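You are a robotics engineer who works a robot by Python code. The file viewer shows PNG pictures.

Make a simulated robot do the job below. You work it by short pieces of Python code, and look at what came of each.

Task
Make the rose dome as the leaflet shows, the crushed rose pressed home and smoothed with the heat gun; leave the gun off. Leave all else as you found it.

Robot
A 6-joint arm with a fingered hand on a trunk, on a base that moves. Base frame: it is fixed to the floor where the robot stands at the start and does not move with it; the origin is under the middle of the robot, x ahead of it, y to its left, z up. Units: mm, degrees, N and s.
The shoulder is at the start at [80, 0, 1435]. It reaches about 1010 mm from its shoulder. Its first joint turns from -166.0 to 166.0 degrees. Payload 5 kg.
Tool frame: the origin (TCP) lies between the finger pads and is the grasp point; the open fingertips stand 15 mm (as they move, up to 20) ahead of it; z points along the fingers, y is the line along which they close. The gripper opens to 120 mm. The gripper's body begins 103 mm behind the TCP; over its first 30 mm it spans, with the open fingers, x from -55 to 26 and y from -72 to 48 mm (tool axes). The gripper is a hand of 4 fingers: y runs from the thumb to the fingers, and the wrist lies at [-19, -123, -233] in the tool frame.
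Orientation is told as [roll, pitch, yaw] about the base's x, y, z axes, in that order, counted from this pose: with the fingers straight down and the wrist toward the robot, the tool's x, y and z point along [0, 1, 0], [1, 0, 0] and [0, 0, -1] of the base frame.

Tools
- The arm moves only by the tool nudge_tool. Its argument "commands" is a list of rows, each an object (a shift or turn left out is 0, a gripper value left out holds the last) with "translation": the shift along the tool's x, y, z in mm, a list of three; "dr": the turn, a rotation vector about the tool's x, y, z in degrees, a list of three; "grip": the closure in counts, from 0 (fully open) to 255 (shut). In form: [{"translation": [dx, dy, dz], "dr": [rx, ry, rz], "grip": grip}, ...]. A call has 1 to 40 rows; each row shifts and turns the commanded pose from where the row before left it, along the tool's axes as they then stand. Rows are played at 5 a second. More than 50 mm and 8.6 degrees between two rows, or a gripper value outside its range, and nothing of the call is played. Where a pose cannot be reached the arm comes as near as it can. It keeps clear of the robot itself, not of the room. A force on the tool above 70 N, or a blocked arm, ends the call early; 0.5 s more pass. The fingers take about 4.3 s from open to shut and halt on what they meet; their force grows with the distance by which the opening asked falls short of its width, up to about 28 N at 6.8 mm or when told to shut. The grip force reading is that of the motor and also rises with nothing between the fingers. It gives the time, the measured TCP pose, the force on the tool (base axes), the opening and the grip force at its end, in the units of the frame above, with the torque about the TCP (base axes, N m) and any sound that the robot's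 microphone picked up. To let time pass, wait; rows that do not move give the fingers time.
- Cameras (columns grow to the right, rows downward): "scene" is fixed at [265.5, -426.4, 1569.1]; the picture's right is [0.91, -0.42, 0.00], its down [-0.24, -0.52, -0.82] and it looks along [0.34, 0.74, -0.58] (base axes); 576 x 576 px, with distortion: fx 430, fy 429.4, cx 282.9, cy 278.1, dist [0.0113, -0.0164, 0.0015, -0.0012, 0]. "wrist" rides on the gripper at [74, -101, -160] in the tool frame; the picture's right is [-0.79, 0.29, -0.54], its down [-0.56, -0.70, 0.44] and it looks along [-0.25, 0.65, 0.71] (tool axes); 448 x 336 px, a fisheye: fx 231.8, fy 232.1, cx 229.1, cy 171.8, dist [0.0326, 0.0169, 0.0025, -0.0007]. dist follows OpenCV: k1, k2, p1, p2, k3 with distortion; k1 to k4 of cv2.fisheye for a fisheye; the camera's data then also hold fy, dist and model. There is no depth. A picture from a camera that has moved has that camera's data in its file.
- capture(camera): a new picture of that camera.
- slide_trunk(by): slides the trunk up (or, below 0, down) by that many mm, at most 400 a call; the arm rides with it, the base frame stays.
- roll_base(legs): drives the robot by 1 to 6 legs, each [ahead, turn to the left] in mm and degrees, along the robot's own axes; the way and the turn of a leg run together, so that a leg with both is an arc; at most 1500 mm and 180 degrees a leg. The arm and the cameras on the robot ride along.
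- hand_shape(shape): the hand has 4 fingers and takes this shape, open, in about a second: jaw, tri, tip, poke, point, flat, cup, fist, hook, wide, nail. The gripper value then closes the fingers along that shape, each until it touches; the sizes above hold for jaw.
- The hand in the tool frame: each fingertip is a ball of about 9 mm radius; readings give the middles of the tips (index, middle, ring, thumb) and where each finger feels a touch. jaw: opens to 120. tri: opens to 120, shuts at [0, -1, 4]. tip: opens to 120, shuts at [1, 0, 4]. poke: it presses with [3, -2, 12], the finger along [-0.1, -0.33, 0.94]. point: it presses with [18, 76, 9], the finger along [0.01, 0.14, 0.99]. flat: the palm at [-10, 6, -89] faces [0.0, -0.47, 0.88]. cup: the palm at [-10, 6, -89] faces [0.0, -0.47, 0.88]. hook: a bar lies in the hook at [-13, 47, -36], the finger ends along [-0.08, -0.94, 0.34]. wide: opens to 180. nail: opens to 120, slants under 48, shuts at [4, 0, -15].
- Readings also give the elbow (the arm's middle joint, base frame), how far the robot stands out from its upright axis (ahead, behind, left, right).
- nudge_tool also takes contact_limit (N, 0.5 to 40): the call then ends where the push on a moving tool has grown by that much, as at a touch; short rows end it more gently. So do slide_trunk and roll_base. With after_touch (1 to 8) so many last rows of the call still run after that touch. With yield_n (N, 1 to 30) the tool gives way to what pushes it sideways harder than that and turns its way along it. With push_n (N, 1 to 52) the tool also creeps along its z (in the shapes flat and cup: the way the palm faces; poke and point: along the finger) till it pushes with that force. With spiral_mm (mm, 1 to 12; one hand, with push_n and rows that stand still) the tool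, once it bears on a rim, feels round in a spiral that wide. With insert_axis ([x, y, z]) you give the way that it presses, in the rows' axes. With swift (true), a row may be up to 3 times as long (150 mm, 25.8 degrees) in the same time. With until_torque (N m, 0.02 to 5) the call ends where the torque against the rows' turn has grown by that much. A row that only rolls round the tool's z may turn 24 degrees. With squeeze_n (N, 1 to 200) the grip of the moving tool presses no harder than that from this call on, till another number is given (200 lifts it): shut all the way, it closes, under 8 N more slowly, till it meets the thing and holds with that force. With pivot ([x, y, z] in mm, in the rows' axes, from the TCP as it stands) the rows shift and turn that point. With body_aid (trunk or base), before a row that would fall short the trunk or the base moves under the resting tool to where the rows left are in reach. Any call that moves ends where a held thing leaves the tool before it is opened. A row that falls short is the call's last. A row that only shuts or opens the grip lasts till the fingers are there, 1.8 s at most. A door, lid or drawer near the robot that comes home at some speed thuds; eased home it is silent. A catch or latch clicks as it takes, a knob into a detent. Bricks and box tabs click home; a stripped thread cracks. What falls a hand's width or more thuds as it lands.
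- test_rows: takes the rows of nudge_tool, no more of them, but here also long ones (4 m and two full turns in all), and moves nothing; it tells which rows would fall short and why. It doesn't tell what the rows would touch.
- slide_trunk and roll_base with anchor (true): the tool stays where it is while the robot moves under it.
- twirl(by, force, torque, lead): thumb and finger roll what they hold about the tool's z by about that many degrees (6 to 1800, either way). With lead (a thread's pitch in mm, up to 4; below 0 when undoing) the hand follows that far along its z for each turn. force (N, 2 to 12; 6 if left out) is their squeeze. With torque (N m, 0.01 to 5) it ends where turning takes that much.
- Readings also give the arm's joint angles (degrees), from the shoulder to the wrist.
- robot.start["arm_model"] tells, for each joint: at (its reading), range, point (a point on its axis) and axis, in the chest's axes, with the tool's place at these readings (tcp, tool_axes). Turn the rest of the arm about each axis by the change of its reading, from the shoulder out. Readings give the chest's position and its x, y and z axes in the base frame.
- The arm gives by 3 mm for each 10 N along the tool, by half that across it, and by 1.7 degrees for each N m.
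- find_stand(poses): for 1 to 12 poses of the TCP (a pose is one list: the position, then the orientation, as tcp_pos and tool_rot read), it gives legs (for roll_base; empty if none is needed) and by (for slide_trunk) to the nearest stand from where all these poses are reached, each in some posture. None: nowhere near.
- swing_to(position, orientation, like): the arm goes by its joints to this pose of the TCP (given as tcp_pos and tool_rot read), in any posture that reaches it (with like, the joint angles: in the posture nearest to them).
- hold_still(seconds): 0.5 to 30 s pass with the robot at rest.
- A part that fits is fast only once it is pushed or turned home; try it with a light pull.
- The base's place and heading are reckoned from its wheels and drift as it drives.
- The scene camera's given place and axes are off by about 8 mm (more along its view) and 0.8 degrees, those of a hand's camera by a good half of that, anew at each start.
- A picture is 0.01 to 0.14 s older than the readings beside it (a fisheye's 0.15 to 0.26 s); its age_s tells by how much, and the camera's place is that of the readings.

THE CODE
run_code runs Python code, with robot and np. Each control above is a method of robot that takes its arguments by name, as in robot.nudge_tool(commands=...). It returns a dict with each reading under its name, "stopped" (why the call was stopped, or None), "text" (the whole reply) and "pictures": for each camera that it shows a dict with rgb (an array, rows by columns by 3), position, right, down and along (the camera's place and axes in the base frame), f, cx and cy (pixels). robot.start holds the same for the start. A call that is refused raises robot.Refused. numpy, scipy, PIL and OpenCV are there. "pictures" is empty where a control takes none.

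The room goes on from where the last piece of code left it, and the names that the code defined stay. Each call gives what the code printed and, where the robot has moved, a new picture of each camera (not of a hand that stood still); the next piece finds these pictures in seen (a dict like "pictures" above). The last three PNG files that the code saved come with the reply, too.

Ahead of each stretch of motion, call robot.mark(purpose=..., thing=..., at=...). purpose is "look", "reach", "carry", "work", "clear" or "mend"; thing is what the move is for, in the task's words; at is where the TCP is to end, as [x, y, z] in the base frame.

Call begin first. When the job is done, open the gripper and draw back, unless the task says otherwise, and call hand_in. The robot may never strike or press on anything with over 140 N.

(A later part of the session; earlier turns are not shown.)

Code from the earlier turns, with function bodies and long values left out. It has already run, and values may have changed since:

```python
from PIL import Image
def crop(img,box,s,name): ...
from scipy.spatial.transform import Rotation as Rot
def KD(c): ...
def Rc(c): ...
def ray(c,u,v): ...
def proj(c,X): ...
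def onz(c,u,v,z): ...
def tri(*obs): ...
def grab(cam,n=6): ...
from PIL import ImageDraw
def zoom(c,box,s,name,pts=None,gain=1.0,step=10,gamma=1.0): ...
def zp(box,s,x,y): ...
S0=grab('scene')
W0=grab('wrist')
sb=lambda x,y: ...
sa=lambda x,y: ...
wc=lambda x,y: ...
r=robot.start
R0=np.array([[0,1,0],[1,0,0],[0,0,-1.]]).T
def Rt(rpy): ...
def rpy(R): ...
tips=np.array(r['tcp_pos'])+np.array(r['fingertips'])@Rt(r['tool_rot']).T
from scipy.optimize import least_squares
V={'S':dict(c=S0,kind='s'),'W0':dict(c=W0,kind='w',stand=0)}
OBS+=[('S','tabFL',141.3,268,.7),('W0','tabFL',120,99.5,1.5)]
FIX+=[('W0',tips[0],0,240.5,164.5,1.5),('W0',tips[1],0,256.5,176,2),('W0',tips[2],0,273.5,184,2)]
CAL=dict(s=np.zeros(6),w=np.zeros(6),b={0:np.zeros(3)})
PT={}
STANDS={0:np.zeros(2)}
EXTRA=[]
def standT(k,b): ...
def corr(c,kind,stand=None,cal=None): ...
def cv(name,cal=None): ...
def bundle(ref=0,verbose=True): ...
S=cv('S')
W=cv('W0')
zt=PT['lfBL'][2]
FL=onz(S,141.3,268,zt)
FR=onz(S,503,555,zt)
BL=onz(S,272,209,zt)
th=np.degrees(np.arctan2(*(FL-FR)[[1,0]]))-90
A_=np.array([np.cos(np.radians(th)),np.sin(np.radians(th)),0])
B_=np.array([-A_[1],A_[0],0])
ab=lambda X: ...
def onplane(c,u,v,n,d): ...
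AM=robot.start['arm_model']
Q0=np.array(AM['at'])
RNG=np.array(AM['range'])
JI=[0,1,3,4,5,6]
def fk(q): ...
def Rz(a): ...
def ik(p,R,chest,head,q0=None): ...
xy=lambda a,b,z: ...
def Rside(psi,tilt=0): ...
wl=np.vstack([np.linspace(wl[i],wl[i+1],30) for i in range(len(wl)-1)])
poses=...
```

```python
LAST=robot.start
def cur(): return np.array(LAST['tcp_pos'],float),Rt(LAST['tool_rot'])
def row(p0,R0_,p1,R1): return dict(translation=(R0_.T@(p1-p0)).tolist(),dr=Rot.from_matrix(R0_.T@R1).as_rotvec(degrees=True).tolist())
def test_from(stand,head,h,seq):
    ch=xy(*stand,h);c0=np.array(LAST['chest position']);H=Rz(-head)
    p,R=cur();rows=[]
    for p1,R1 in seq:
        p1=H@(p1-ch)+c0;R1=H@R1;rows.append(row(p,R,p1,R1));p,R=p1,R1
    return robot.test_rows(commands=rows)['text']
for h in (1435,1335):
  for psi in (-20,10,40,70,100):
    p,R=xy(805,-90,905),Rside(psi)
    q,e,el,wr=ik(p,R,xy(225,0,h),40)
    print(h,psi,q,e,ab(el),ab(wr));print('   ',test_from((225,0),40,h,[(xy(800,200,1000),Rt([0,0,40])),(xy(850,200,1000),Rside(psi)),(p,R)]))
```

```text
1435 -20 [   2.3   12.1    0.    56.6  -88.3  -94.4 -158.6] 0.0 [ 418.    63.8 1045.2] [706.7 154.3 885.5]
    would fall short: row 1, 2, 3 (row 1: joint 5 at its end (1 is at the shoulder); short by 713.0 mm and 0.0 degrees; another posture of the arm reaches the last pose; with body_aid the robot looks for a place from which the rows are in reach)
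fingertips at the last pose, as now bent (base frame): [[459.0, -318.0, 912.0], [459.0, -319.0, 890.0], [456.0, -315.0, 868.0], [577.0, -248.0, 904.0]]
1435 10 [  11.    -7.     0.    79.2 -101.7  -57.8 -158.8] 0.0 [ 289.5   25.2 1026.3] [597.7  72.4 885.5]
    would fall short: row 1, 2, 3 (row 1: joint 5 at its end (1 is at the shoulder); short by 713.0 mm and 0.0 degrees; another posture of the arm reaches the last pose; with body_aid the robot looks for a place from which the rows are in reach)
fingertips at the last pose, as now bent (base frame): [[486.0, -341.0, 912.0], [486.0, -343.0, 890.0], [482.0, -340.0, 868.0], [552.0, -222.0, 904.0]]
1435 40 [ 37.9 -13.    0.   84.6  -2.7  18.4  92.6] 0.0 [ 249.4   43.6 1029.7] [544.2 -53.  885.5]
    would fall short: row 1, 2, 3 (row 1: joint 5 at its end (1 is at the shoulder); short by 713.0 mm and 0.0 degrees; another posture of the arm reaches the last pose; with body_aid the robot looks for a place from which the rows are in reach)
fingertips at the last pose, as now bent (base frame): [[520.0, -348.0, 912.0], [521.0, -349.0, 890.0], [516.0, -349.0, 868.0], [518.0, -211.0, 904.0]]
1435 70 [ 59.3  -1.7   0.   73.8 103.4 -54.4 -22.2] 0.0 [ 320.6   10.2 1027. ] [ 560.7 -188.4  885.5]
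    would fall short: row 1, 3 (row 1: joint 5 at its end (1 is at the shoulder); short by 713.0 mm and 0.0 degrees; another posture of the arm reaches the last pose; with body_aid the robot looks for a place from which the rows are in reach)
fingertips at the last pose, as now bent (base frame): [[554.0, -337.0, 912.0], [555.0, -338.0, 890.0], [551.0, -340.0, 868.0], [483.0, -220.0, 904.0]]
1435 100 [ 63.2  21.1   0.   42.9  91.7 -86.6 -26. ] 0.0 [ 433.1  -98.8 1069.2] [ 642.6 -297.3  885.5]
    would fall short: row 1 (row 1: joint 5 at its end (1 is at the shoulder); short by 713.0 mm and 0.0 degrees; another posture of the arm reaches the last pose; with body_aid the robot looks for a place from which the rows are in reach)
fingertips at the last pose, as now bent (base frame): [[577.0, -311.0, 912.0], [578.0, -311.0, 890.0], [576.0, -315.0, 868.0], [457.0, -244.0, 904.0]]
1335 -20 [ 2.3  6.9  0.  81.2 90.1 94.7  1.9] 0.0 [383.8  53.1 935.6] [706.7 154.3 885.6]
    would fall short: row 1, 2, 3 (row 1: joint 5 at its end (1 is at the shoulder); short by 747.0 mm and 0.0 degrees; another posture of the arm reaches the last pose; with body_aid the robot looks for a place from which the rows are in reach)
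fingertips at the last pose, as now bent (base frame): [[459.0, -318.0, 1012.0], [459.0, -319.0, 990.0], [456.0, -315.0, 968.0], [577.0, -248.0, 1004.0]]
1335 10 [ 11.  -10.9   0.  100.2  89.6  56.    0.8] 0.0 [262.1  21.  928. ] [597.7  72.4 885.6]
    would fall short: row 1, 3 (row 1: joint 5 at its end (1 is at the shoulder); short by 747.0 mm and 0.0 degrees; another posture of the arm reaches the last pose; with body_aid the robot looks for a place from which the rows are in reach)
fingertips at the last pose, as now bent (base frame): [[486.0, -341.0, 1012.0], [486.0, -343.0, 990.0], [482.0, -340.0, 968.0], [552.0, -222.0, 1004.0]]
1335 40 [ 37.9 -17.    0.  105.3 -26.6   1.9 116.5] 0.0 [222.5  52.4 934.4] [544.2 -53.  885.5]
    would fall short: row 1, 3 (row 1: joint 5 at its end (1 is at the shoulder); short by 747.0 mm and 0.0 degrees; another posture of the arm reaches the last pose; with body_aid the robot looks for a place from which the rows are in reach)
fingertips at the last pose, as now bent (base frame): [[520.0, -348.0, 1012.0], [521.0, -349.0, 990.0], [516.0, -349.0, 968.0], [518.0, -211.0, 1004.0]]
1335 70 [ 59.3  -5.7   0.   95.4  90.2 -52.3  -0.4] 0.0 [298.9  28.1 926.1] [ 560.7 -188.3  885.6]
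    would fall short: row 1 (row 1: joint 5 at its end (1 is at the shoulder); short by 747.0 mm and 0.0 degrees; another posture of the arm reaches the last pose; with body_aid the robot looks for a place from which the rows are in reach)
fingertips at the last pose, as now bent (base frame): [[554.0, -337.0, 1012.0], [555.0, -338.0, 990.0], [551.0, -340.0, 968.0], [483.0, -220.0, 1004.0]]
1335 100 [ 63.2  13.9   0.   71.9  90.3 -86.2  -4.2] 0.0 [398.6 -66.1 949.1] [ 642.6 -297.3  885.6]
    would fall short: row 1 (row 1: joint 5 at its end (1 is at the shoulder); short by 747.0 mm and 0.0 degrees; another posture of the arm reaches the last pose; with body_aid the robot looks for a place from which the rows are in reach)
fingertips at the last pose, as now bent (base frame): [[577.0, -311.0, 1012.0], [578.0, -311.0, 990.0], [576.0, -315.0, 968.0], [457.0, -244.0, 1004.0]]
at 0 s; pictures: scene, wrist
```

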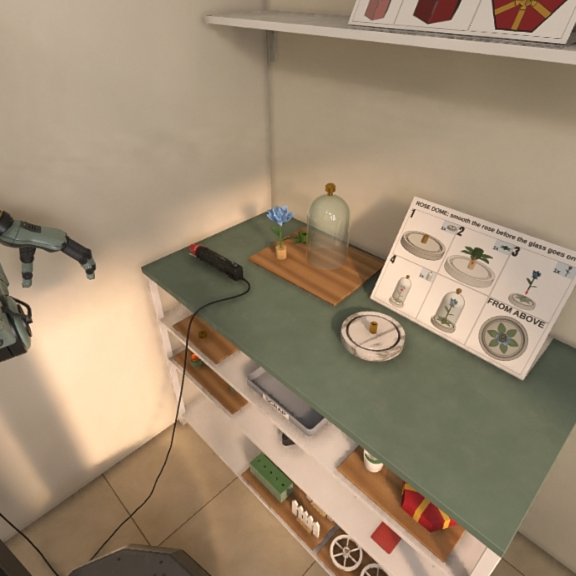

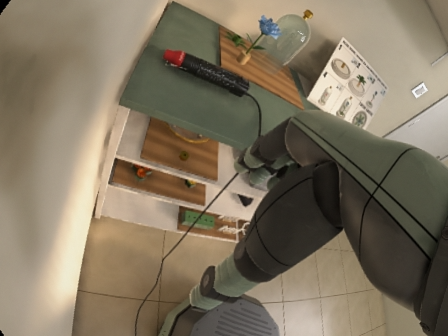

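```python
def test_from(stand,head,h,seq):
    ch=xy(*stand,h);c0=np.array(LAST['chest position']);H=Rz(-head)
    p,R=cur();p1,R1=np.array([250,560,960.]),Rt([0,-10,30]);rows=[row(p,R,p1,R1)];p,R=p1,R1
    for p1,R1 in seq:
        p1=H@(p1-ch)+c0;R1=H@R1;rows.append(row(p,R,p1,R1));p,R=p1,R1
    return robot.test_rows(commands=rows)['text'].split('\n')[0]
for h in (1435,1335):
  for psi in (-20,0,20,55,70,100):
    p,R=xy(805,-90,905),Rside(psi)
    print(h,psi,test_from((225,0),40,h,[(xy(900,200,900),Rt([0,-20,40])),(xy(900,349,900),Rside(psi+30)),(p,R)]))
print(robot.nudge_tool.__doc__)
```

```text
1435 -20 would fall short: row 3, 4 (row 3: joint 6 at its end (1 is at the shoulder); short by 49.0 mm and 42.0 degrees; another posture of the arm reaches the last pose; with body_aid the robot looks for a place from which the rows are in reach)
1435 0 would fall short: row 3, 4 (row 3: joint 6 at its end (1 is at the shoulder); short by 42.0 mm and 34.0 degrees; another posture of the arm reaches the last pose; with body_aid the robot looks for a place from which the rows are in reach)
1435 20 would fall short: row 3, 4 (row 3: joint 6 at its end (1 is at the shoulder); short by 43.0 mm and 30.0 degrees; another posture of the arm reaches the last pose; with body_aid the robot looks for a place from which the rows are in reach)
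1435 55 every row is in reach
1435 70 every row is in reach
1435 100 would fall short: row 3, 4 (row 3: the arm is stretched; short by 22.0 mm and 13.0 degrees; another posture of the arm reaches the last pose; with body_aid the robot looks for a place from which the rows are in reach)
1335 -20 would fall short: row 3, 4 (row 3: joint 6 at its end (1 is at the shoulder); short by 28.0 mm and 24.0 degrees; another posture of the arm reaches the last pose; with body_aid the robot looks for a place from which the rows are in reach)
1335 0 would fall short: row 3, 4 (row 3: joint 6 at its end (1 is at the shoulder); short by 20.0 mm and 15.0 degrees; another posture of the arm reaches the last pose; with body_aid the robot looks for a place from which the rows are in reach)
1335 20 would fall short: row 3, 4 (row 3: joint 6 at its end (1 is at the shoulder); short by 13.0 mm and 9.0 degrees; another posture of the arm reaches the last pose; with body_aid the robot looks for a place from which the rows are in reach)
1335 55 every row is in reach
1335 70 every row is in reach
1335 100 every row is in reach
None
at 0 s; pictures: scene, wrist
```

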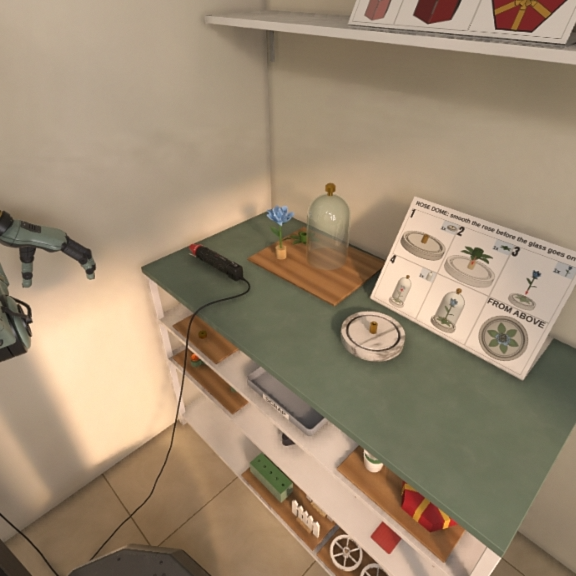

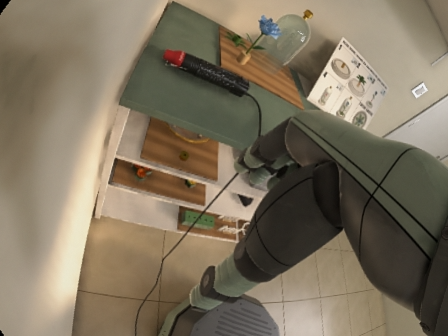

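```python
from scipy.spatial.transform import Slerp
def plan(wps,v=40,w=7,blend=2,start=None):
    p,R=start or cur(); ps=[p]+[np.array(a,float) for a,_ in wps]; Rs=[R]+[b for _,b in wps]
    d=[max(np.linalg.norm(ps[i+1]-ps[i])/v,np.degrees(Rot.from_matrix(Rs[i].T@Rs[i+1]).magnitude())/w,1e-3) for i in range(len(wps))]
    T=np.r_[0,np.cumsum(d)]; n=int(np.ceil(T[-1]))
    wt=np.ones(n) if n<3 else np.r_[.45,np.ones(n-1),.6,.25]
    t=np.clip(np.r_[0,np.cumsum(wt)]/wt.sum()*T[-1],0,T[-1])
    P_=np.array([np.interp(t,T,np.array(ps)[:,k]) for k in range(3)]).T
    if len(wps)>1:
        for _ in range(blend): P_[1:-1]=.25*P_[:-2]+.5*P_[1:-1]+.25*P_[2:]
    return list(zip(P_,Slerp(T,Rot.from_matrix(Rs))(t).as_matrix()))
def rows_of(path,grip=None):
    rs=[row(*path[i],*path[i+1]) for i in range(len(path)-1)]
    if grip is not None:
        for r in rs: r['grip']=int(grip)
    return rs
def show(r):
    global LAST; LAST=r; print(r['text']); print('ab',ab(np.array(r['tcp_pos']))); return r
def go(wps,grip=None,v=40,w=7,blend=2,test=True,**kw):
    rs=rows_of(plan(wps,v,w,blend),grip)
    if test:
        t=robot.test_rows(commands=rs)['text']
        if not t.startswith('every row'): print('NOT MOVED',t); return None
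    return show(robot.nudge_tool(commands=rs,**kw))
def sim(path,chest=None,head=None,q=None,every=2):
    chest=np.array(LAST['chest position']) if chest is None else chest; head=LAST['robot x, y, heading'][2] if head is None else head
    q=np.array(LAST['joint angles']) if q is None else q
    for i,(p,R) in enumerate(path):
        q,e,el,wr=ik(p,R,chest,head,q)
        if i%every==0 or i==len(path)-1: print(ab(p),q,e,'el',ab(el),'wr',ab(wr))
    return q
wp=[(xy(450,450,975),Rt([0,-8,25])),(xy(680,390,1000),Rt([0,-8,45]))]
pa=plan(wp);q=sim(pa)
print(robot.test_rows(commands=rows_of(pa))['text'])
for f in (.33,.66,1):
    t=np.radians(40*f);Rr=230/np.radians(40);ch=np.array([Rr*np.sin(t),Rr*(1-np.cos(t)),1435]);print(ab(ch));q=sim(pa[-1:],ch,40*f,q)
ch[2]=1335;q=sim(pa[-1:],ch,40,q)
```

```text
[300.3 493.  965.9] [ -99.8   28.6    0.    85.4  -40.7 -114.6   82.2] 0.0 el [ 117.9  196.7 1096.1] wr [ 178.3  517.3 1198.8]
[354.9 477.3 969.2] [ -94.8   25.2    0.    90.5  -41.8 -106.6   70.1] 0.0 el [ 131.8  172.2 1083. ] wr [ 219.1  483.1 1195.6]
[427.3 456.7 973.9] [-86.8  21.4   0.   95.7 -39.  -94.1  54.4] 0.0 el [ 149.5  140.8 1070. ] wr [ 278.   433.9 1190.6]
[501.  436.7 980.6] [-77.2  21.5   0.   96.3 -31.6 -84.7  41. ] 0.0 el [ 177.   126.4 1070.2] wr [ 352.   393.  1194.2]
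[574.8 417.4 988.6] [-67.8  24.6   0.   92.6 -22.3 -77.8  28.5] 0.0 el [ 214.5  122.3 1081. ] wr [ 431.6  357.3 1202.2]
[642.3 399.8 995.9] [-59.7  29.3   0.   86.  -12.7 -72.1  16.4] 0.0 el [ 256.   119.2 1098.9] wr [ 506.7  324.1 1209.5]
[ 680.  390. 1000.] [-55.9  32.8   0.   80.7  -8.1 -69.2  10.5] 0.0 el [ 281.6  118.3 1113.5] wr [ 548.2  307.8 1213.6]
every row is in reach
fingertips at the last pose, as now bent (base frame): [[545.0, 655.0, 1005.0], [561.0, 641.0, 1004.0], [577.0, 625.0, 1009.0], [455.0, 554.0, 987.0]]
[  73.6  -17.9 1435. ]
[ 680.  390. 1000.] [-47.4  24.4   0.   95.  -11.3 -75.8  14. ] 0.0 el [ 308.   103.9 1080.4] wr [ 548.2  307.8 1213.6]
[ 149.3  -18.5 1435. ]
[ 680.  390. 1000.] [-38.8  15.8   0.  108.5 -14.3 -81.4  16.7] 0.0 el [ 333.7   94.4 1053.9] wr [ 548.2  307.8 1213.6]
[ 225.4   -1.  1435. ]
[ 680.  390. 1000.] [-29.    6.4   0.  121.6 -16.8 -85.8  18.7] 0.0 el [ 355.8   88.7 1034.8] wr [ 548.2  307.8 1213.6]
[ 680.  390. 1000.] [ -29.    16.3    0.   129.3  -17.2 -102.6   13.6] 0.0 el [400.3 139.5 955.1] wr [ 548.2  307.8 1213.6]
at 0 s; pictures: scene, wrist
```

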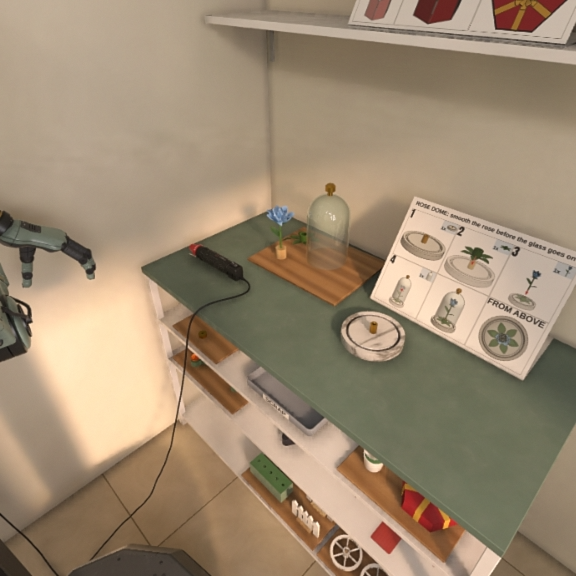

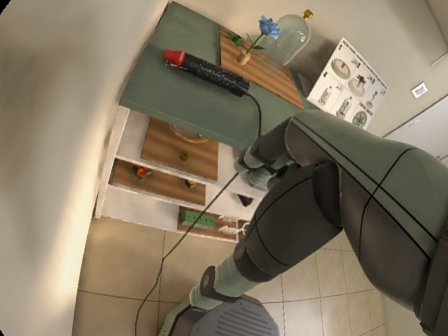

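```python
wp=[(xy(450,445,975),Rt([0,-8,20])),(xy(720,370,1010),Rt([0,-5,25]))]
robot.mark(purpose='reach',thing='leaf ring',at=wp[-1][0].tolist())
go(wp)
def tipsw(r=None):
    r=r or LAST; return np.array(r['tcp_pos'])+np.array(r['fingertips'])@Rt(r['tool_rot']).T
W1=grab('wrist');S1=grab('scene');T1=tipsw();V['W1']=dict(c=W1,kind='w',stand=0)
zoom(W1,(60,0,360,260),4,'a.png',gamma=.7,step=20)
zoom(S1,(150,110,310,280),6,'b.png',proj(cv('S'),T1),gamma=.7)
```

```text
time_s: 3.1
tcp_pos: [547.6, 596.7, 1009.2]
tool_rot: [0.0, -4.9, 24.9]
force: [-0.3, 0.3, 0.1]
wrist_torque: [0.01, -0.01, -0.02]
finger_gap: 119.5
grip_force: 0.1
shape: jaw
fingertips: [[7.8, 68.1, 3.6], [-14.0, 69.4, 4.9], [-35.5, 69.7, -0.2], [0.3, -70.9, 2.2]]
joint angles: [-56.3, 40.2, 0.0, 70.3, -21.2, -74.1, 30.5]
elbow: [241.8, 243.5, 1148.4]
joints allow a turn about the tool's z of: [50.0, -90.0]
trunk travel left (down, up): [-714.0, 126.0]
robot x, y, heading: [3.2, 0.8, -0.2]
stands out: [641.0, 296.0, 646.0, 338.0]
chest position: [0.9, 0.1, 1434.8]
chest axes: [[1.0, 0.0, -0.0001], [0.0, 1.0, -0.0002], [0.0001, 0.0002, 1.0]]
ab [ 720.4  370.1 1009.2]
at 3 s; pictures: scene, wrist, a.png, b.png
```

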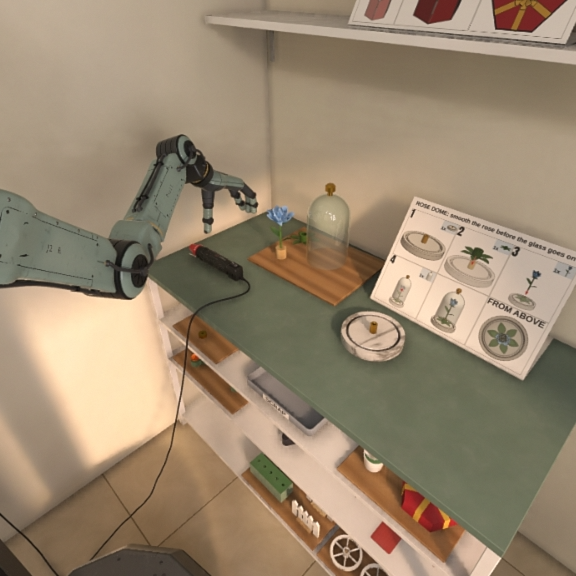

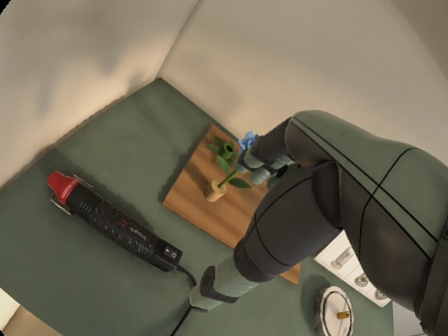

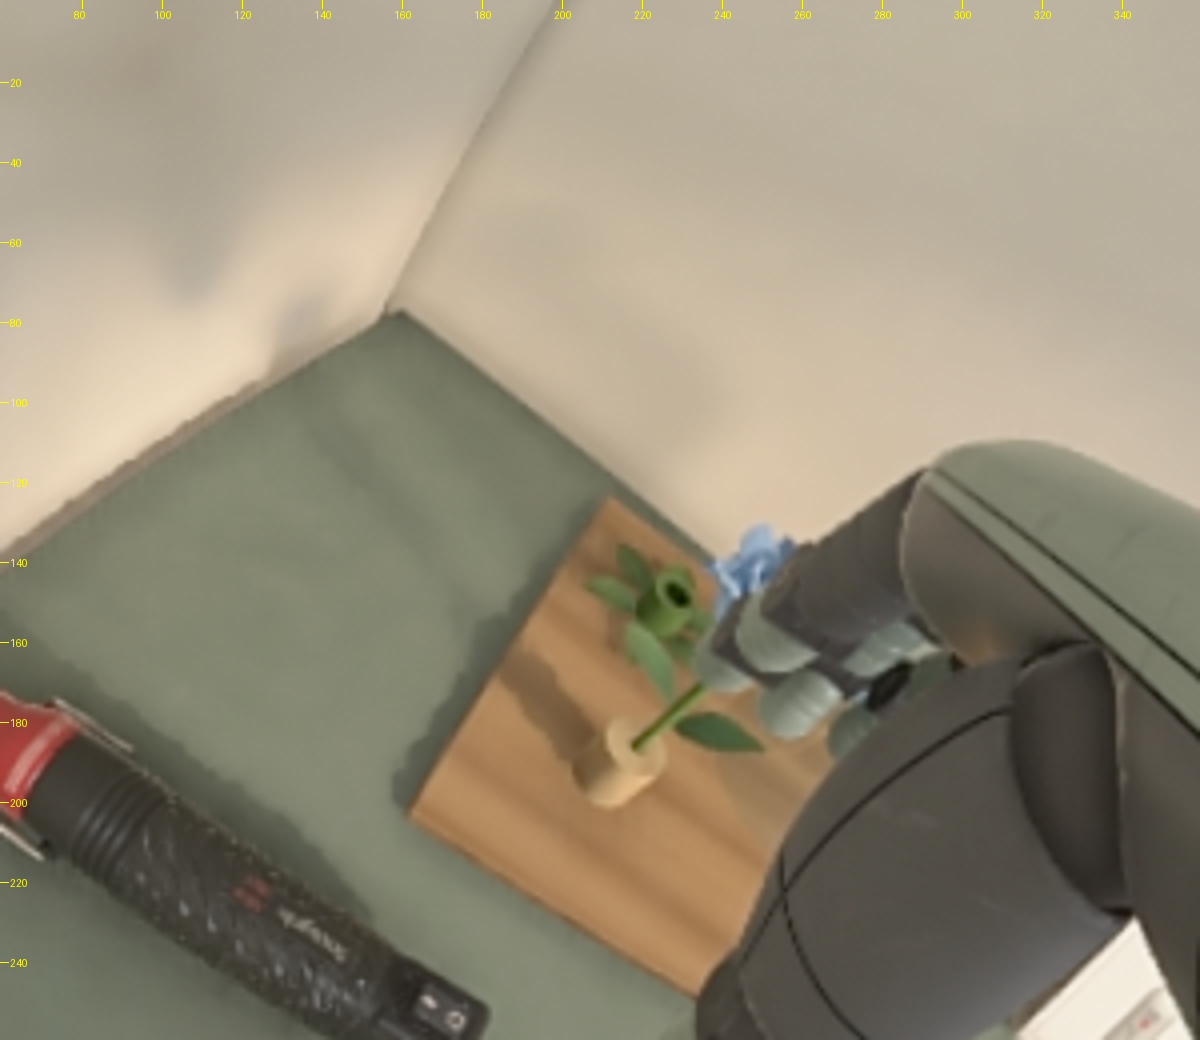

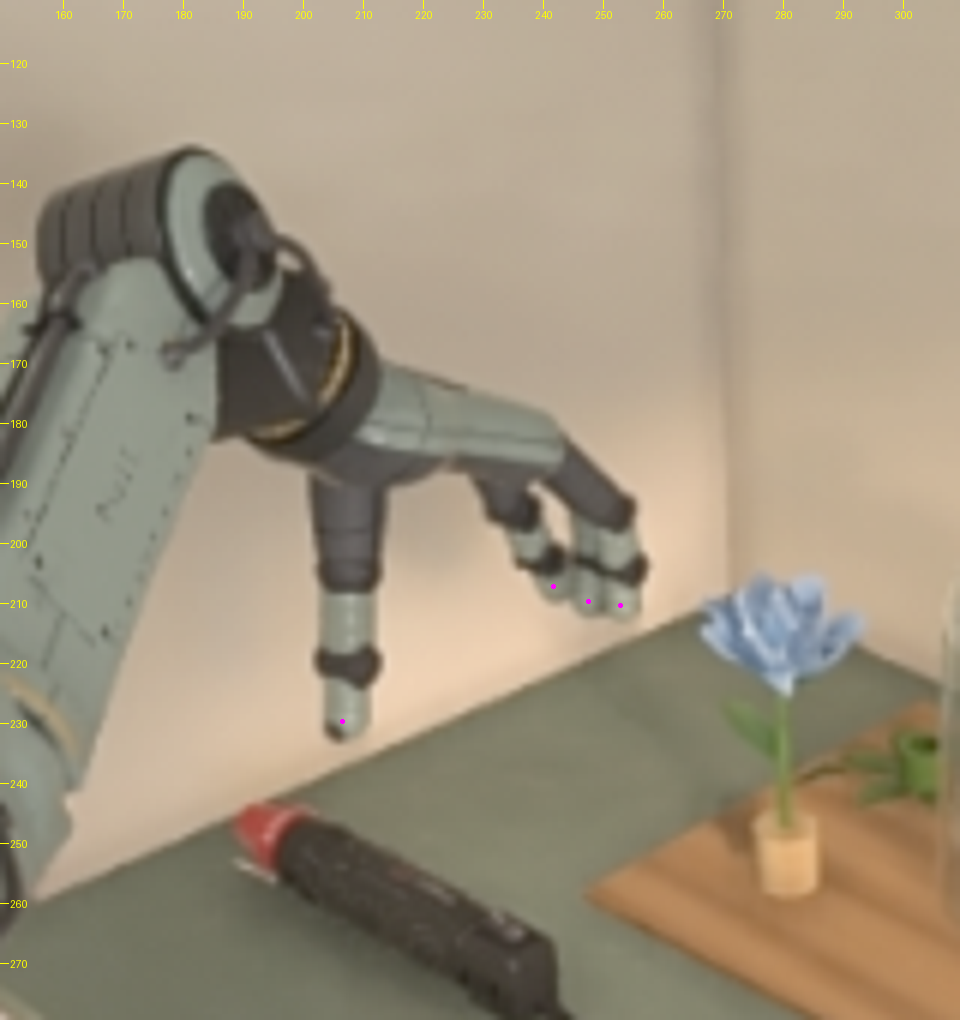

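```python
zoom(W1,(40,160,200,290),7,'a.png',gamma=.6)
zoom(W1,(155,115,265,215),10,'b.png',gamma=.7)
zoom(W1,(285,245,375,336),10,'c.png',gamma=1)
```

```text
at 3 s; pictures: a.png, b.png, c.png
```

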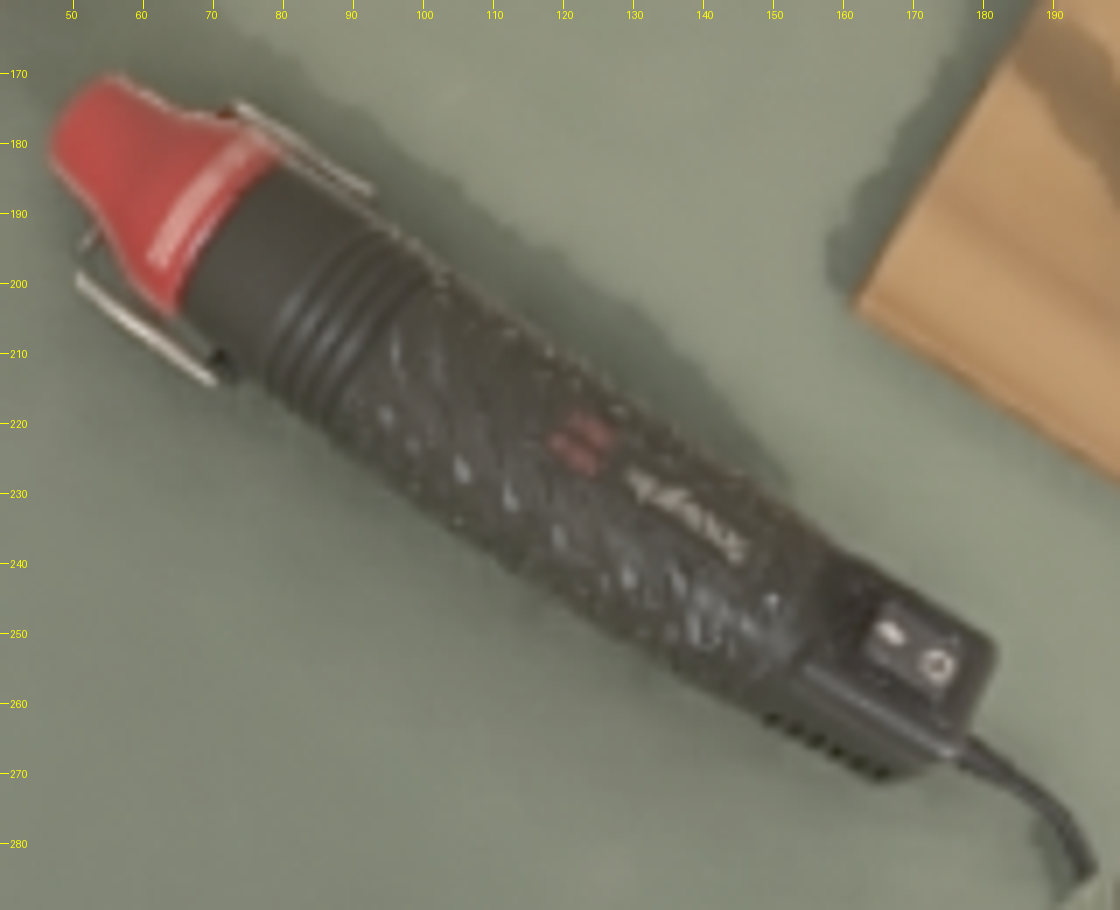

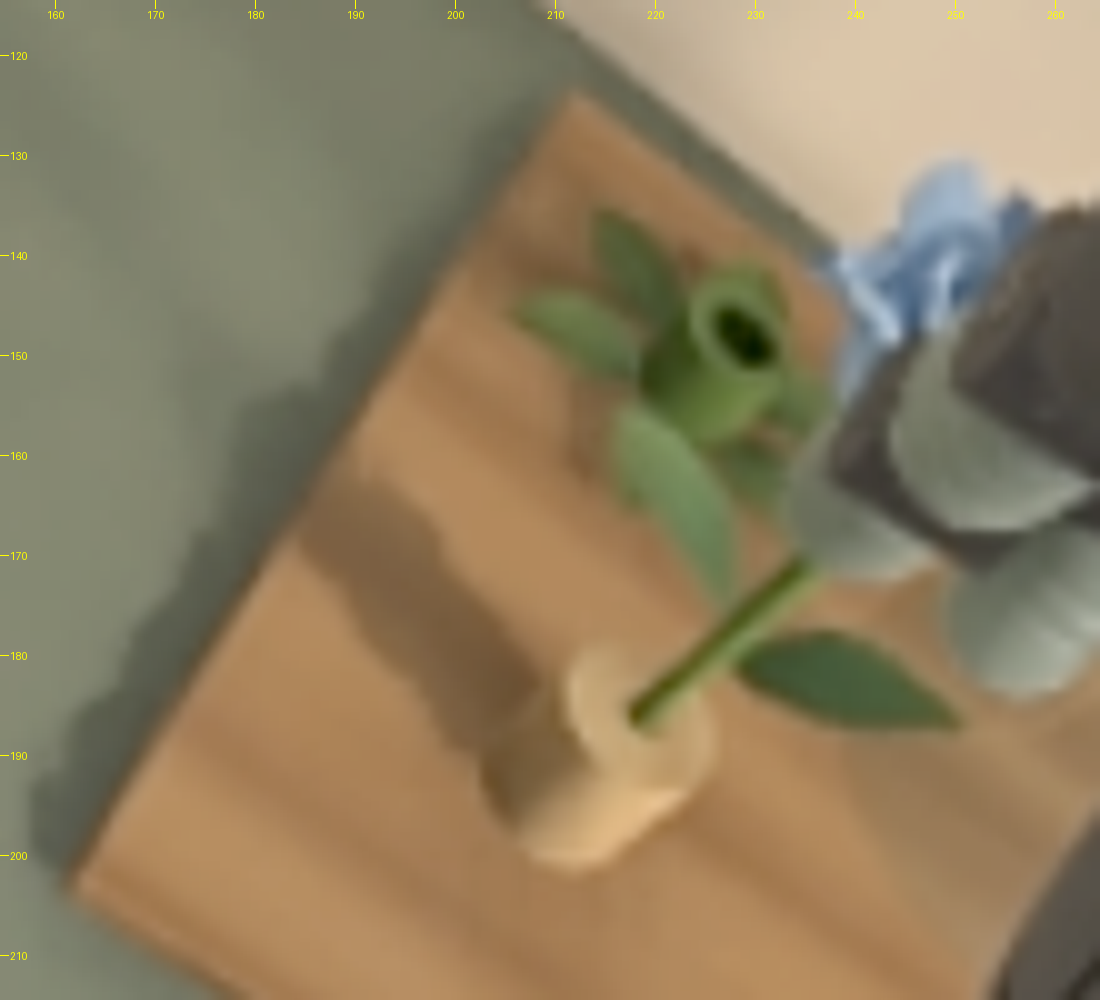

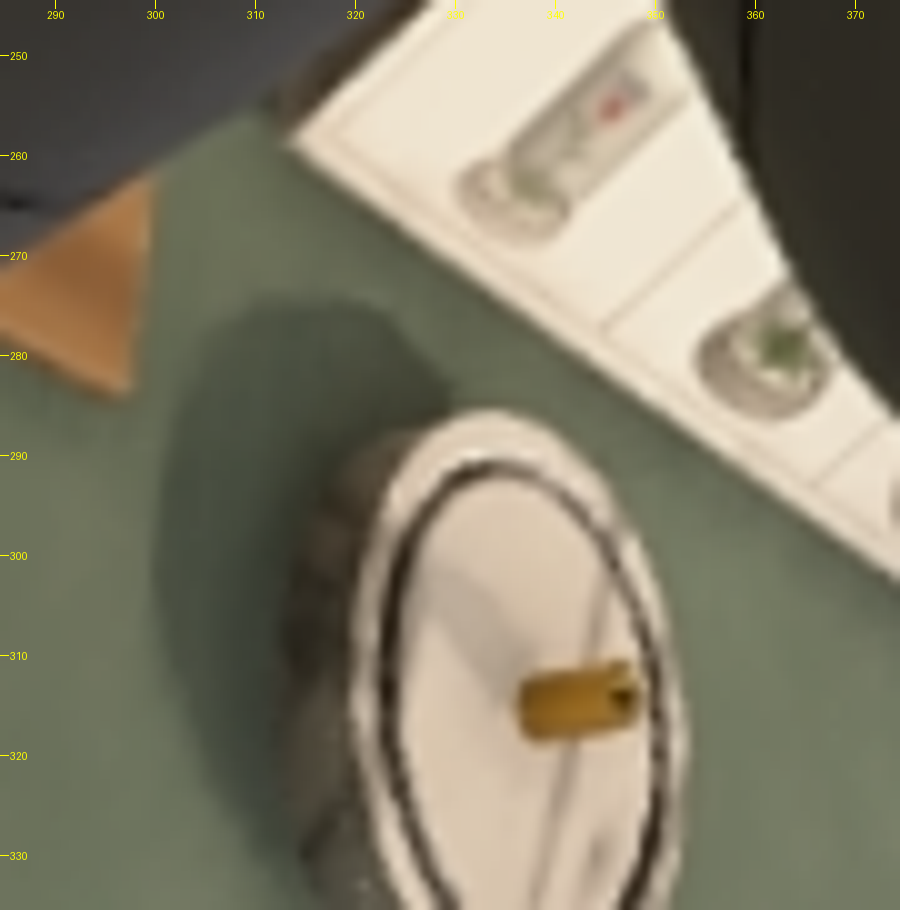

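```python
S0['rgb']=S0['rgb'].copy()
zoom(S1,(325,285,415,370),12,'a.png',gamma=1)
zoom(S1,(240,175,360,280),9,'b.png',gamma=1)
```

```text
at 3 s; pictures: a.png, b.png
```

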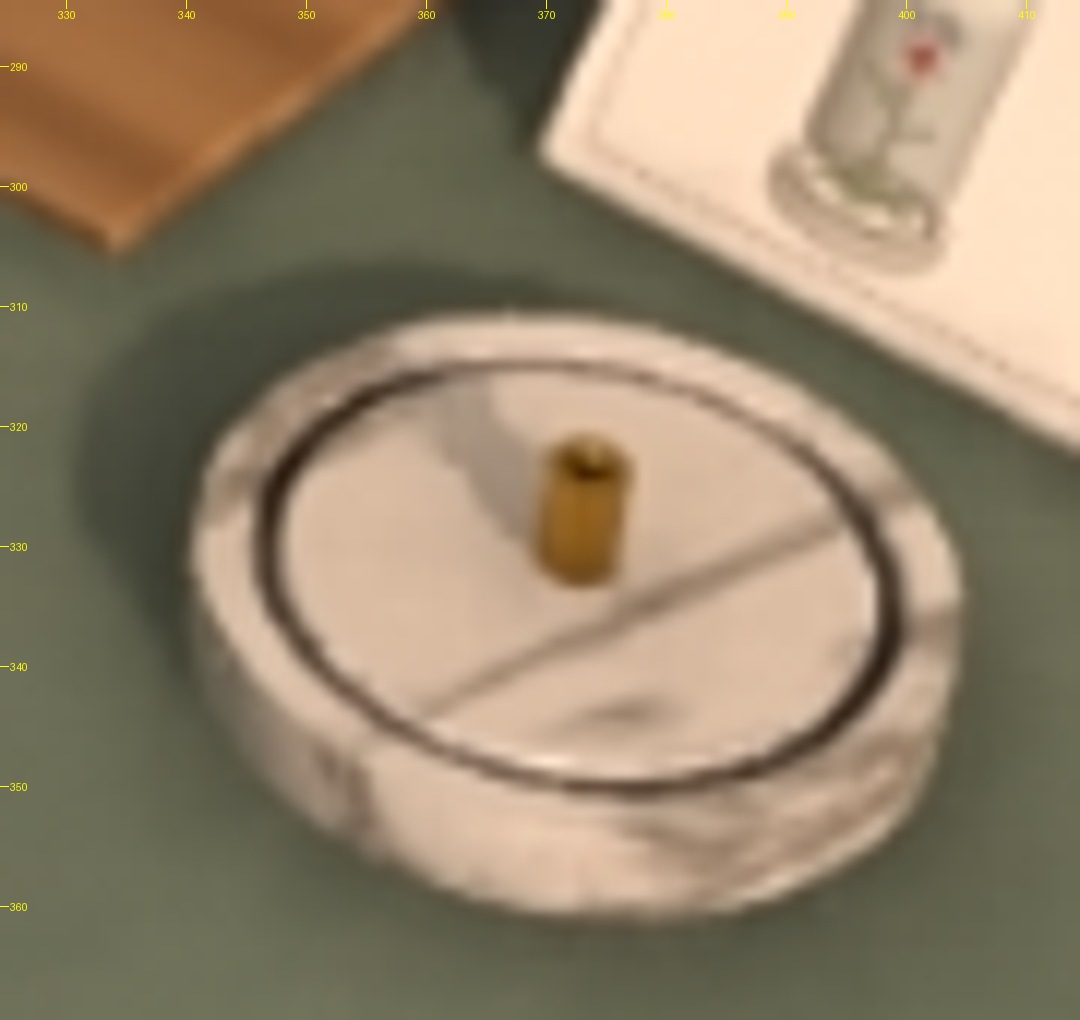

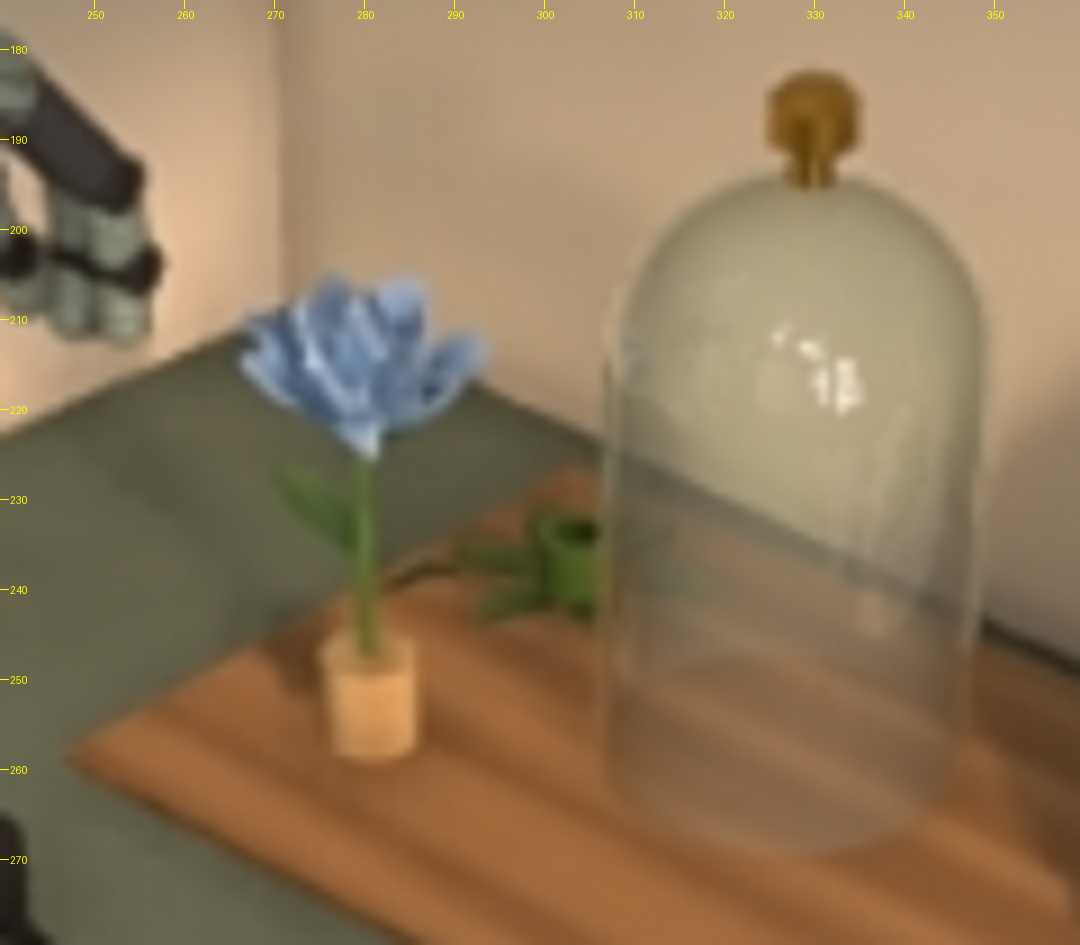

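```python
def add(view,box,s,d,sig=.5):
    global OBS
    for n,(x,y) in d.items():
        OBS[:]=[o for o in OBS if not(o[0]==view and o[1]==n)]
        OBS.append((view,n,*zp(box,s,x,y),sig))
add('W1',(155,115),10,dict(trayBL=(572,88),trayFL=(68,887),holder_top=(640,715),hub=(741,335)))
add('W1',(285,245),10,dict(trayFR=(132,398),lfBL=(287,143),sock=(621,694)))
add('W1',(40,160),7,dict(guncord=(955,748)),1.5)
add('W1',(40,160),7,dict(swI=(890,632),swO=(937,664),logo=(583,443)))
add('W1',(60,0),4,dict(tabBL=(401,309)),.7)
add('S',(325,285),12,dict(trayFR=(120,250),lfBL=(537,156),sock=(588,460)))
add('S',(240,175),9,dict(trayFL=(64,757),trayBL=(578,464),holder_top=(368,653),hub=(580,528),knob=(814,114)))
add('S',(180,230),13,dict(swI=(689,425),swO=(725,460),logo=(478,332)),.7)
add('W0',(0,0),2.5,dict(tabBL=(431,3)),1)
add('W0',(155,40),11,dict(holder_top=(1008,150)))
OBS[:]=[o for o in OBS if o[1]!='tabFL']
for i,(x,y) in enumerate([(557,584),(590,598),(622,602),(346,721)]): FIX.append(('S',T1[i],0,*zp((150,110),6,x,y),.6))
EXTRA.append(lambda pt,cs:[(pt['trayFL'][2]-pt['trayFR'][2])/1,(pt['trayBL'][2]-pt['trayFR'][2])/1])
bundle()
for k in PT: print(k,ab(PT[k]))
S=cv('S');W=cv('W1')
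def width(c,X,p1,p2):
    o,d1=ray(c,*p1);_,d2=ray(c,*p2);return round(np.linalg.norm(X-o)*np.linalg.norm(d1-d2),1)
def hz(c,X,u,v):
    o,d=ray(c,u,v);t=((X-o)[:2]@d[:2])/(d[:2]@d[:2]);return o+t*d
Z1=lambda x,y:zp((155,115),10,x,y);Z2=lambda x,y:zp((325,285),12,x,y);Z3=lambda x,y:zp((240,175),9,x,y)
print('hub dia',width(W,PT['hub'],Z1(703,280),Z1(780,388)),'hole',width(W,PT['hub'],Z1(718,305),Z1(768,368)))
print('stem',width(W,PT['holder_top'],Z1(700,640),Z1(722,666)))
print('sock dia',width(S,PT['sock'],Z2(540,505),Z2(627,510)),'base top',hz(S,PT['sock'],*Z2(577,562)))
print('groove',width(S,PT['sock'],Z2(265,550),Z2(890,610)),'base',width(S,PT['sock'],Z2(190,550),Z2(963,610)))
print('dome dia',width(S,PT['knob']-[0,0,130],Z3(604,500),Z3(980,510)),'knob',width(S,PT['knob'],Z3(768,118),Z3(860,118)),'neck',width(S,PT['knob'],Z3(787,170),Z3(837,170)),'dome top',hz(S,PT['knob'],*Z3(812,183)))
print('bloom',width(S,PT['holder_top']+[0,0,110],Z3(240,355),Z3(488,350)),hz(S,PT['holder_top'],*Z3(362,330)),hz(cv('W0'),PT['holder_top'],*zp((140,0),4,490,135)),hz(cv('W0'),PT['holder_top'],*zp((140,0),4,528,95)))
print('leaf roots',hz(W,PT['holder_top'],*Z1(715,655)),hz(W,PT['holder_top'],*Z1(745,625)),hz(S,PT['holder_top'],*Z3(367,590)),hz(S,PT['holder_top'],*Z3(367,560)))
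print('leaf tips',ab(tri((W,*Z1(965,725)),(S,*Z3(465,568)))[0]),ab(tri((W,*Z1(622,398)),(S,*Z3(272,463)))[0]))
```

```text
cal {'s': [-3.42, 3.44, 3.6, -0.79, -0.57, 0.14], 'w': [-0.75, -0.11, -0.71, 0.1, -0.04, 0.18], 'b': {0: [0.0, 0.0, 0.0]}} cost 7.1
guncord [570.5 573.8 812.1] +- [2.2 2.  2.4] [('S', 0.3), ('W0', 0.5), ('W1', 1.3)]
holder_top [725.9 639.3 842.2] +- [2.  1.6 2.1] [('W1', 0.1), ('S', 0.0), ('W0', 0.2)]
hub [839.1 699.9 832.5] +- [3.  2.2 2.7] [('W1', 0.2), ('S', 0.3)]
knob [ 852.4  569.2 1050.2] +- [2.7 2.8 2.1] [('W0', 0.0), ('S', 0.0)]
lfBL [868.1 343.3 805.1] +- [2.6 2.2 2.6] [('W0', 0.5), ('W1', 0.1), ('S', 0.1)]
lfTL [1010.   395.1 1065.6] +- [3.9 3.1 2.8] [('S', 0.1), ('W0', 0.1)]
logo [527.3 673.  847.5] +- [1.7 1.6 3.3] [('W1', 0.1), ('S', 0.6)]
sock [784.  207.1 851.3] +- [2.4 2.4 2.6] [('W1', 0.3), ('S', 0.3)]
swI [555.6 606.5 852.2] +- [1.7 1.3 2.7] [('W1', 0.0), ('S', 0.1)]
swO [561.  595.3 848.7] +- [1.7 1.3 2.6] [('W1', 0.1), ('S', 0.3)]
tabBL [849.9 985.9 793.1] +- [8.7 6.6 6.7] [('W1', 0.1), ('W0', 0.4)]
trayBL [882.7 787.1 805.9] +- [2.9 2.5 2.2] [('W0', 0.5), ('W1', 0.0), ('S', 0.1)]
trayFL [623.  674.9 805.9] +- [1.7 1.7 2.1] [('W1', 0.0), ('S', 0.1)]
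trayFR [762.8 354.1 805.9] +- [2.2 2.1 2.1] [('W0', 1.2), ('W1', 0.4), ('S', 0.5)]
guncord [733.9 340.7 812.1]
holder_top [902.4 348.4 842.2]
knob [ 996.8  238.8 1050.2]
lfBL [933.2  21.4 805.1]
lfTL [1084.4   20.8 1065.6]
tabFL [560.2 627.6 791.7]
trayBL [1100.6  432.7  805.9]
trayFR [838.2  68.  805.9]
hub [1029.6  366.   832.5]
logo [727.8 448.7 847.5]
sock [807.2 -77.2 851.3]
swI [731.2 376.6 852.2]
swO [732.4 364.1 848.7]
tabBL [1138.8  630.5  793.1]
trayFL [818.2 417.4 805.9]
hub dia 31.1 hole 18.9
stem 6.6
sock dia 17.4 base top [785.  206.3 824. ]
groove 125.1 base 154.5
dome dia 126.4 knob 29.1 neck 15.9 dome top [ 853.   568.8 1026.5]
bloom 83.1 [725.3 639.6 968.7] [725.9 640.4 925.9] [725.9 638.1 968.5]
leaf roots [725.9 638.8 867.6] [725.9 639.4 878.1] [725.8 639.4 868. ] [725.9 639.3 880.1]
leaf tips [906.1 305.5 891.5] [901.  393.7 902. ]
at 3 s; pictures: none, as the robot has not moved
```

```python
def caps(a,b,r1,r2,n=5): return [np.r_[np.array(a)*(1-t)+np.array(b)*t,r1*(1-t)+r2*t] for t in np.linspace(0,1,n)]
def handmodel(g=35):
    m=caps((0,-g,3),(0,-g*.6-22,-55),10,13)+caps((0,-g*.6-22,-55),(3,-50,-110),14,20)
    for x in (8,-14,-36):
        m+=caps((x,g,3),(x*1.2+3,g*.55+38,-45),10,12,4)+caps((x*1.2+3,g*.55+38,-45),(x*1.25+4,38,-88),12,14,4)+caps((x*1.2+3,30,-97),(x*.9-4,-45,-138),17,20,5)
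    m+=caps((-19,-70,-162),(-19,-123,-233),38,45,4)
    m+=caps((74,-101,-160),(10,-90,-185),25,15,3)
    return np.array(m)
def world(m,p,R): return np.c_[m[:,:3]@R.T+p,m[:,3]]
def drawmodel(c,cam,M,box,s,name):
    zoom(c,box,s,name,gamma=.8);im=Image.open(name);d=ImageDraw.Draw(im)
    for m in M:
        u,v=proj(cam,m[:3]);r=m[3]*cam['f']/((m[:3]-cam['position'])@cam['along'])*s;x=(u-box[0]+.5)*s;y=(v-box[1]+.5)*s
        d.ellipse([x-r,y-r,x+r,y+r],outline='cyan')
    im.save(name)
drawmodel(S1,S,world(handmodel(69),*cur()),(140,120,280,250),7,'a.png')
def d_dome(M,c):
    r=np.linalg.norm(M[:,:2]-c[:2],axis=1);zc=c[2]-87
    return np.minimum(np.hypot(r,np.maximum(M[:,2]-zc,0))-64,np.linalg.norm(M[:,:3]-c,axis=1)-18)-M[:,3]
def d_rose(M,c):
    r=np.linalg.norm(M[:,:2]-c[:2],axis=1);z=M[:,2]-c[2]
    prof=np.array([(16,-30),(16,0),(4,20),(4,50),(4,80),(15,90),(30,102),(43,118),(43,132),(25,145),(0,145)])
    return np.min(np.hypot(np.maximum(r[:,None]-prof[:,0],0),z[:,None]-prof[:,1]),1)-M[:,3]
def Rtop(yaw,lean=0,pitch=0): return Rz(yaw+th)@Rot.from_euler('y',pitch,degrees=True).as_matrix()@Rot.from_euler('x',-lean,degrees=True).as_matrix()@R0
hm=handmodel(35);p=PT['hub']+[0,0,-7]
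sh=xy(235+80*np.cos(.5),30+80*np.sin(.5),1230)
for yaw in (10,0,-15,-30,-45):
  for lean in (0,10,20,30):
    R=Rtop(yaw,lean);M=world(hm,p,R);w=p+R@[-19,-123,-233]
    print(yaw,lean,'rose %.0f dome %.0f wall %.0f reach %.0f'%(d_rose(M,PT['holder_top']).min(),d_dome(M,PT['knob']).min(),(1135-M[:,:3]@A_-M[:,3]).min(),np.linalg.norm(w-sh)),ab(w))
```

```text
10 0 rose -14 dome -0 wall 30 reach 681 [ 911.8  325.9 1058.5]
10 10 rose -17 dome 24 wall 32 reach 691 [ 904.7  366.  1058.2]
10 20 rose -12 dome 46 wall 33 reach 705 [ 897.7  405.5 1050.9]
10 30 rose 3 dome 46 wall 35 reach 722 [ 891.1  443.2 1036.7]
0 0 rose -19 dome 7 wall 36 reach 685 [ 906.6  347.  1058.5]
0 10 rose -13 dome 30 wall 36 reach 702 [ 906.6  387.7 1058.2]
0 20 rose -0 dome 41 wall 36 reach 723 [ 906.6  427.8 1050.9]
0 30 rose 19 dome 42 wall 36 reach 746 [ 906.6  466.  1036.7]
-15 0 rose -18 dome 11 wall 35 reach 698 [ 905.9  379.5 1058.5]
-15 10 rose -2 dome 27 wall 33 reach 725 [ 916.4  418.8 1058.2]
-15 20 rose 20 dome 28 wall 31 reach 755 [ 926.8  457.5 1050.9]
-15 30 rose 43 dome 30 wall 29 reach 786 [ 936.7  494.5 1036.7]
-30 0 rose -10 dome 6 wall 38 reach 719 [ 913.6  411.  1058.5]
-30 10 rose 15 dome 17 wall 34 reach 753 [ 933.9  446.3 1058.2]
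-30 20 rose 40 dome 18 wall 30 reach 789 [ 954.   481.  1050.9]
-30 30 rose 66 dome 20 wall 27 reach 826 [ 973.1  514.1 1036.7]
-45 0 rose 5 dome -2 wall 44 reach 746 [ 929.2  439.5 1058.5]
-45 10 rose 32 dome 6 wall 39 reach 785 [ 958.   468.3 1058.2]
-45 20 rose 57 dome 10 wall 34 reach 824 [ 986.3  496.7 1050.9]
-45 30 rose 81 dome 13 wall 25 reach 864 [1013.4  523.7 1036.7]
at 3 s; pictures: a.png
```

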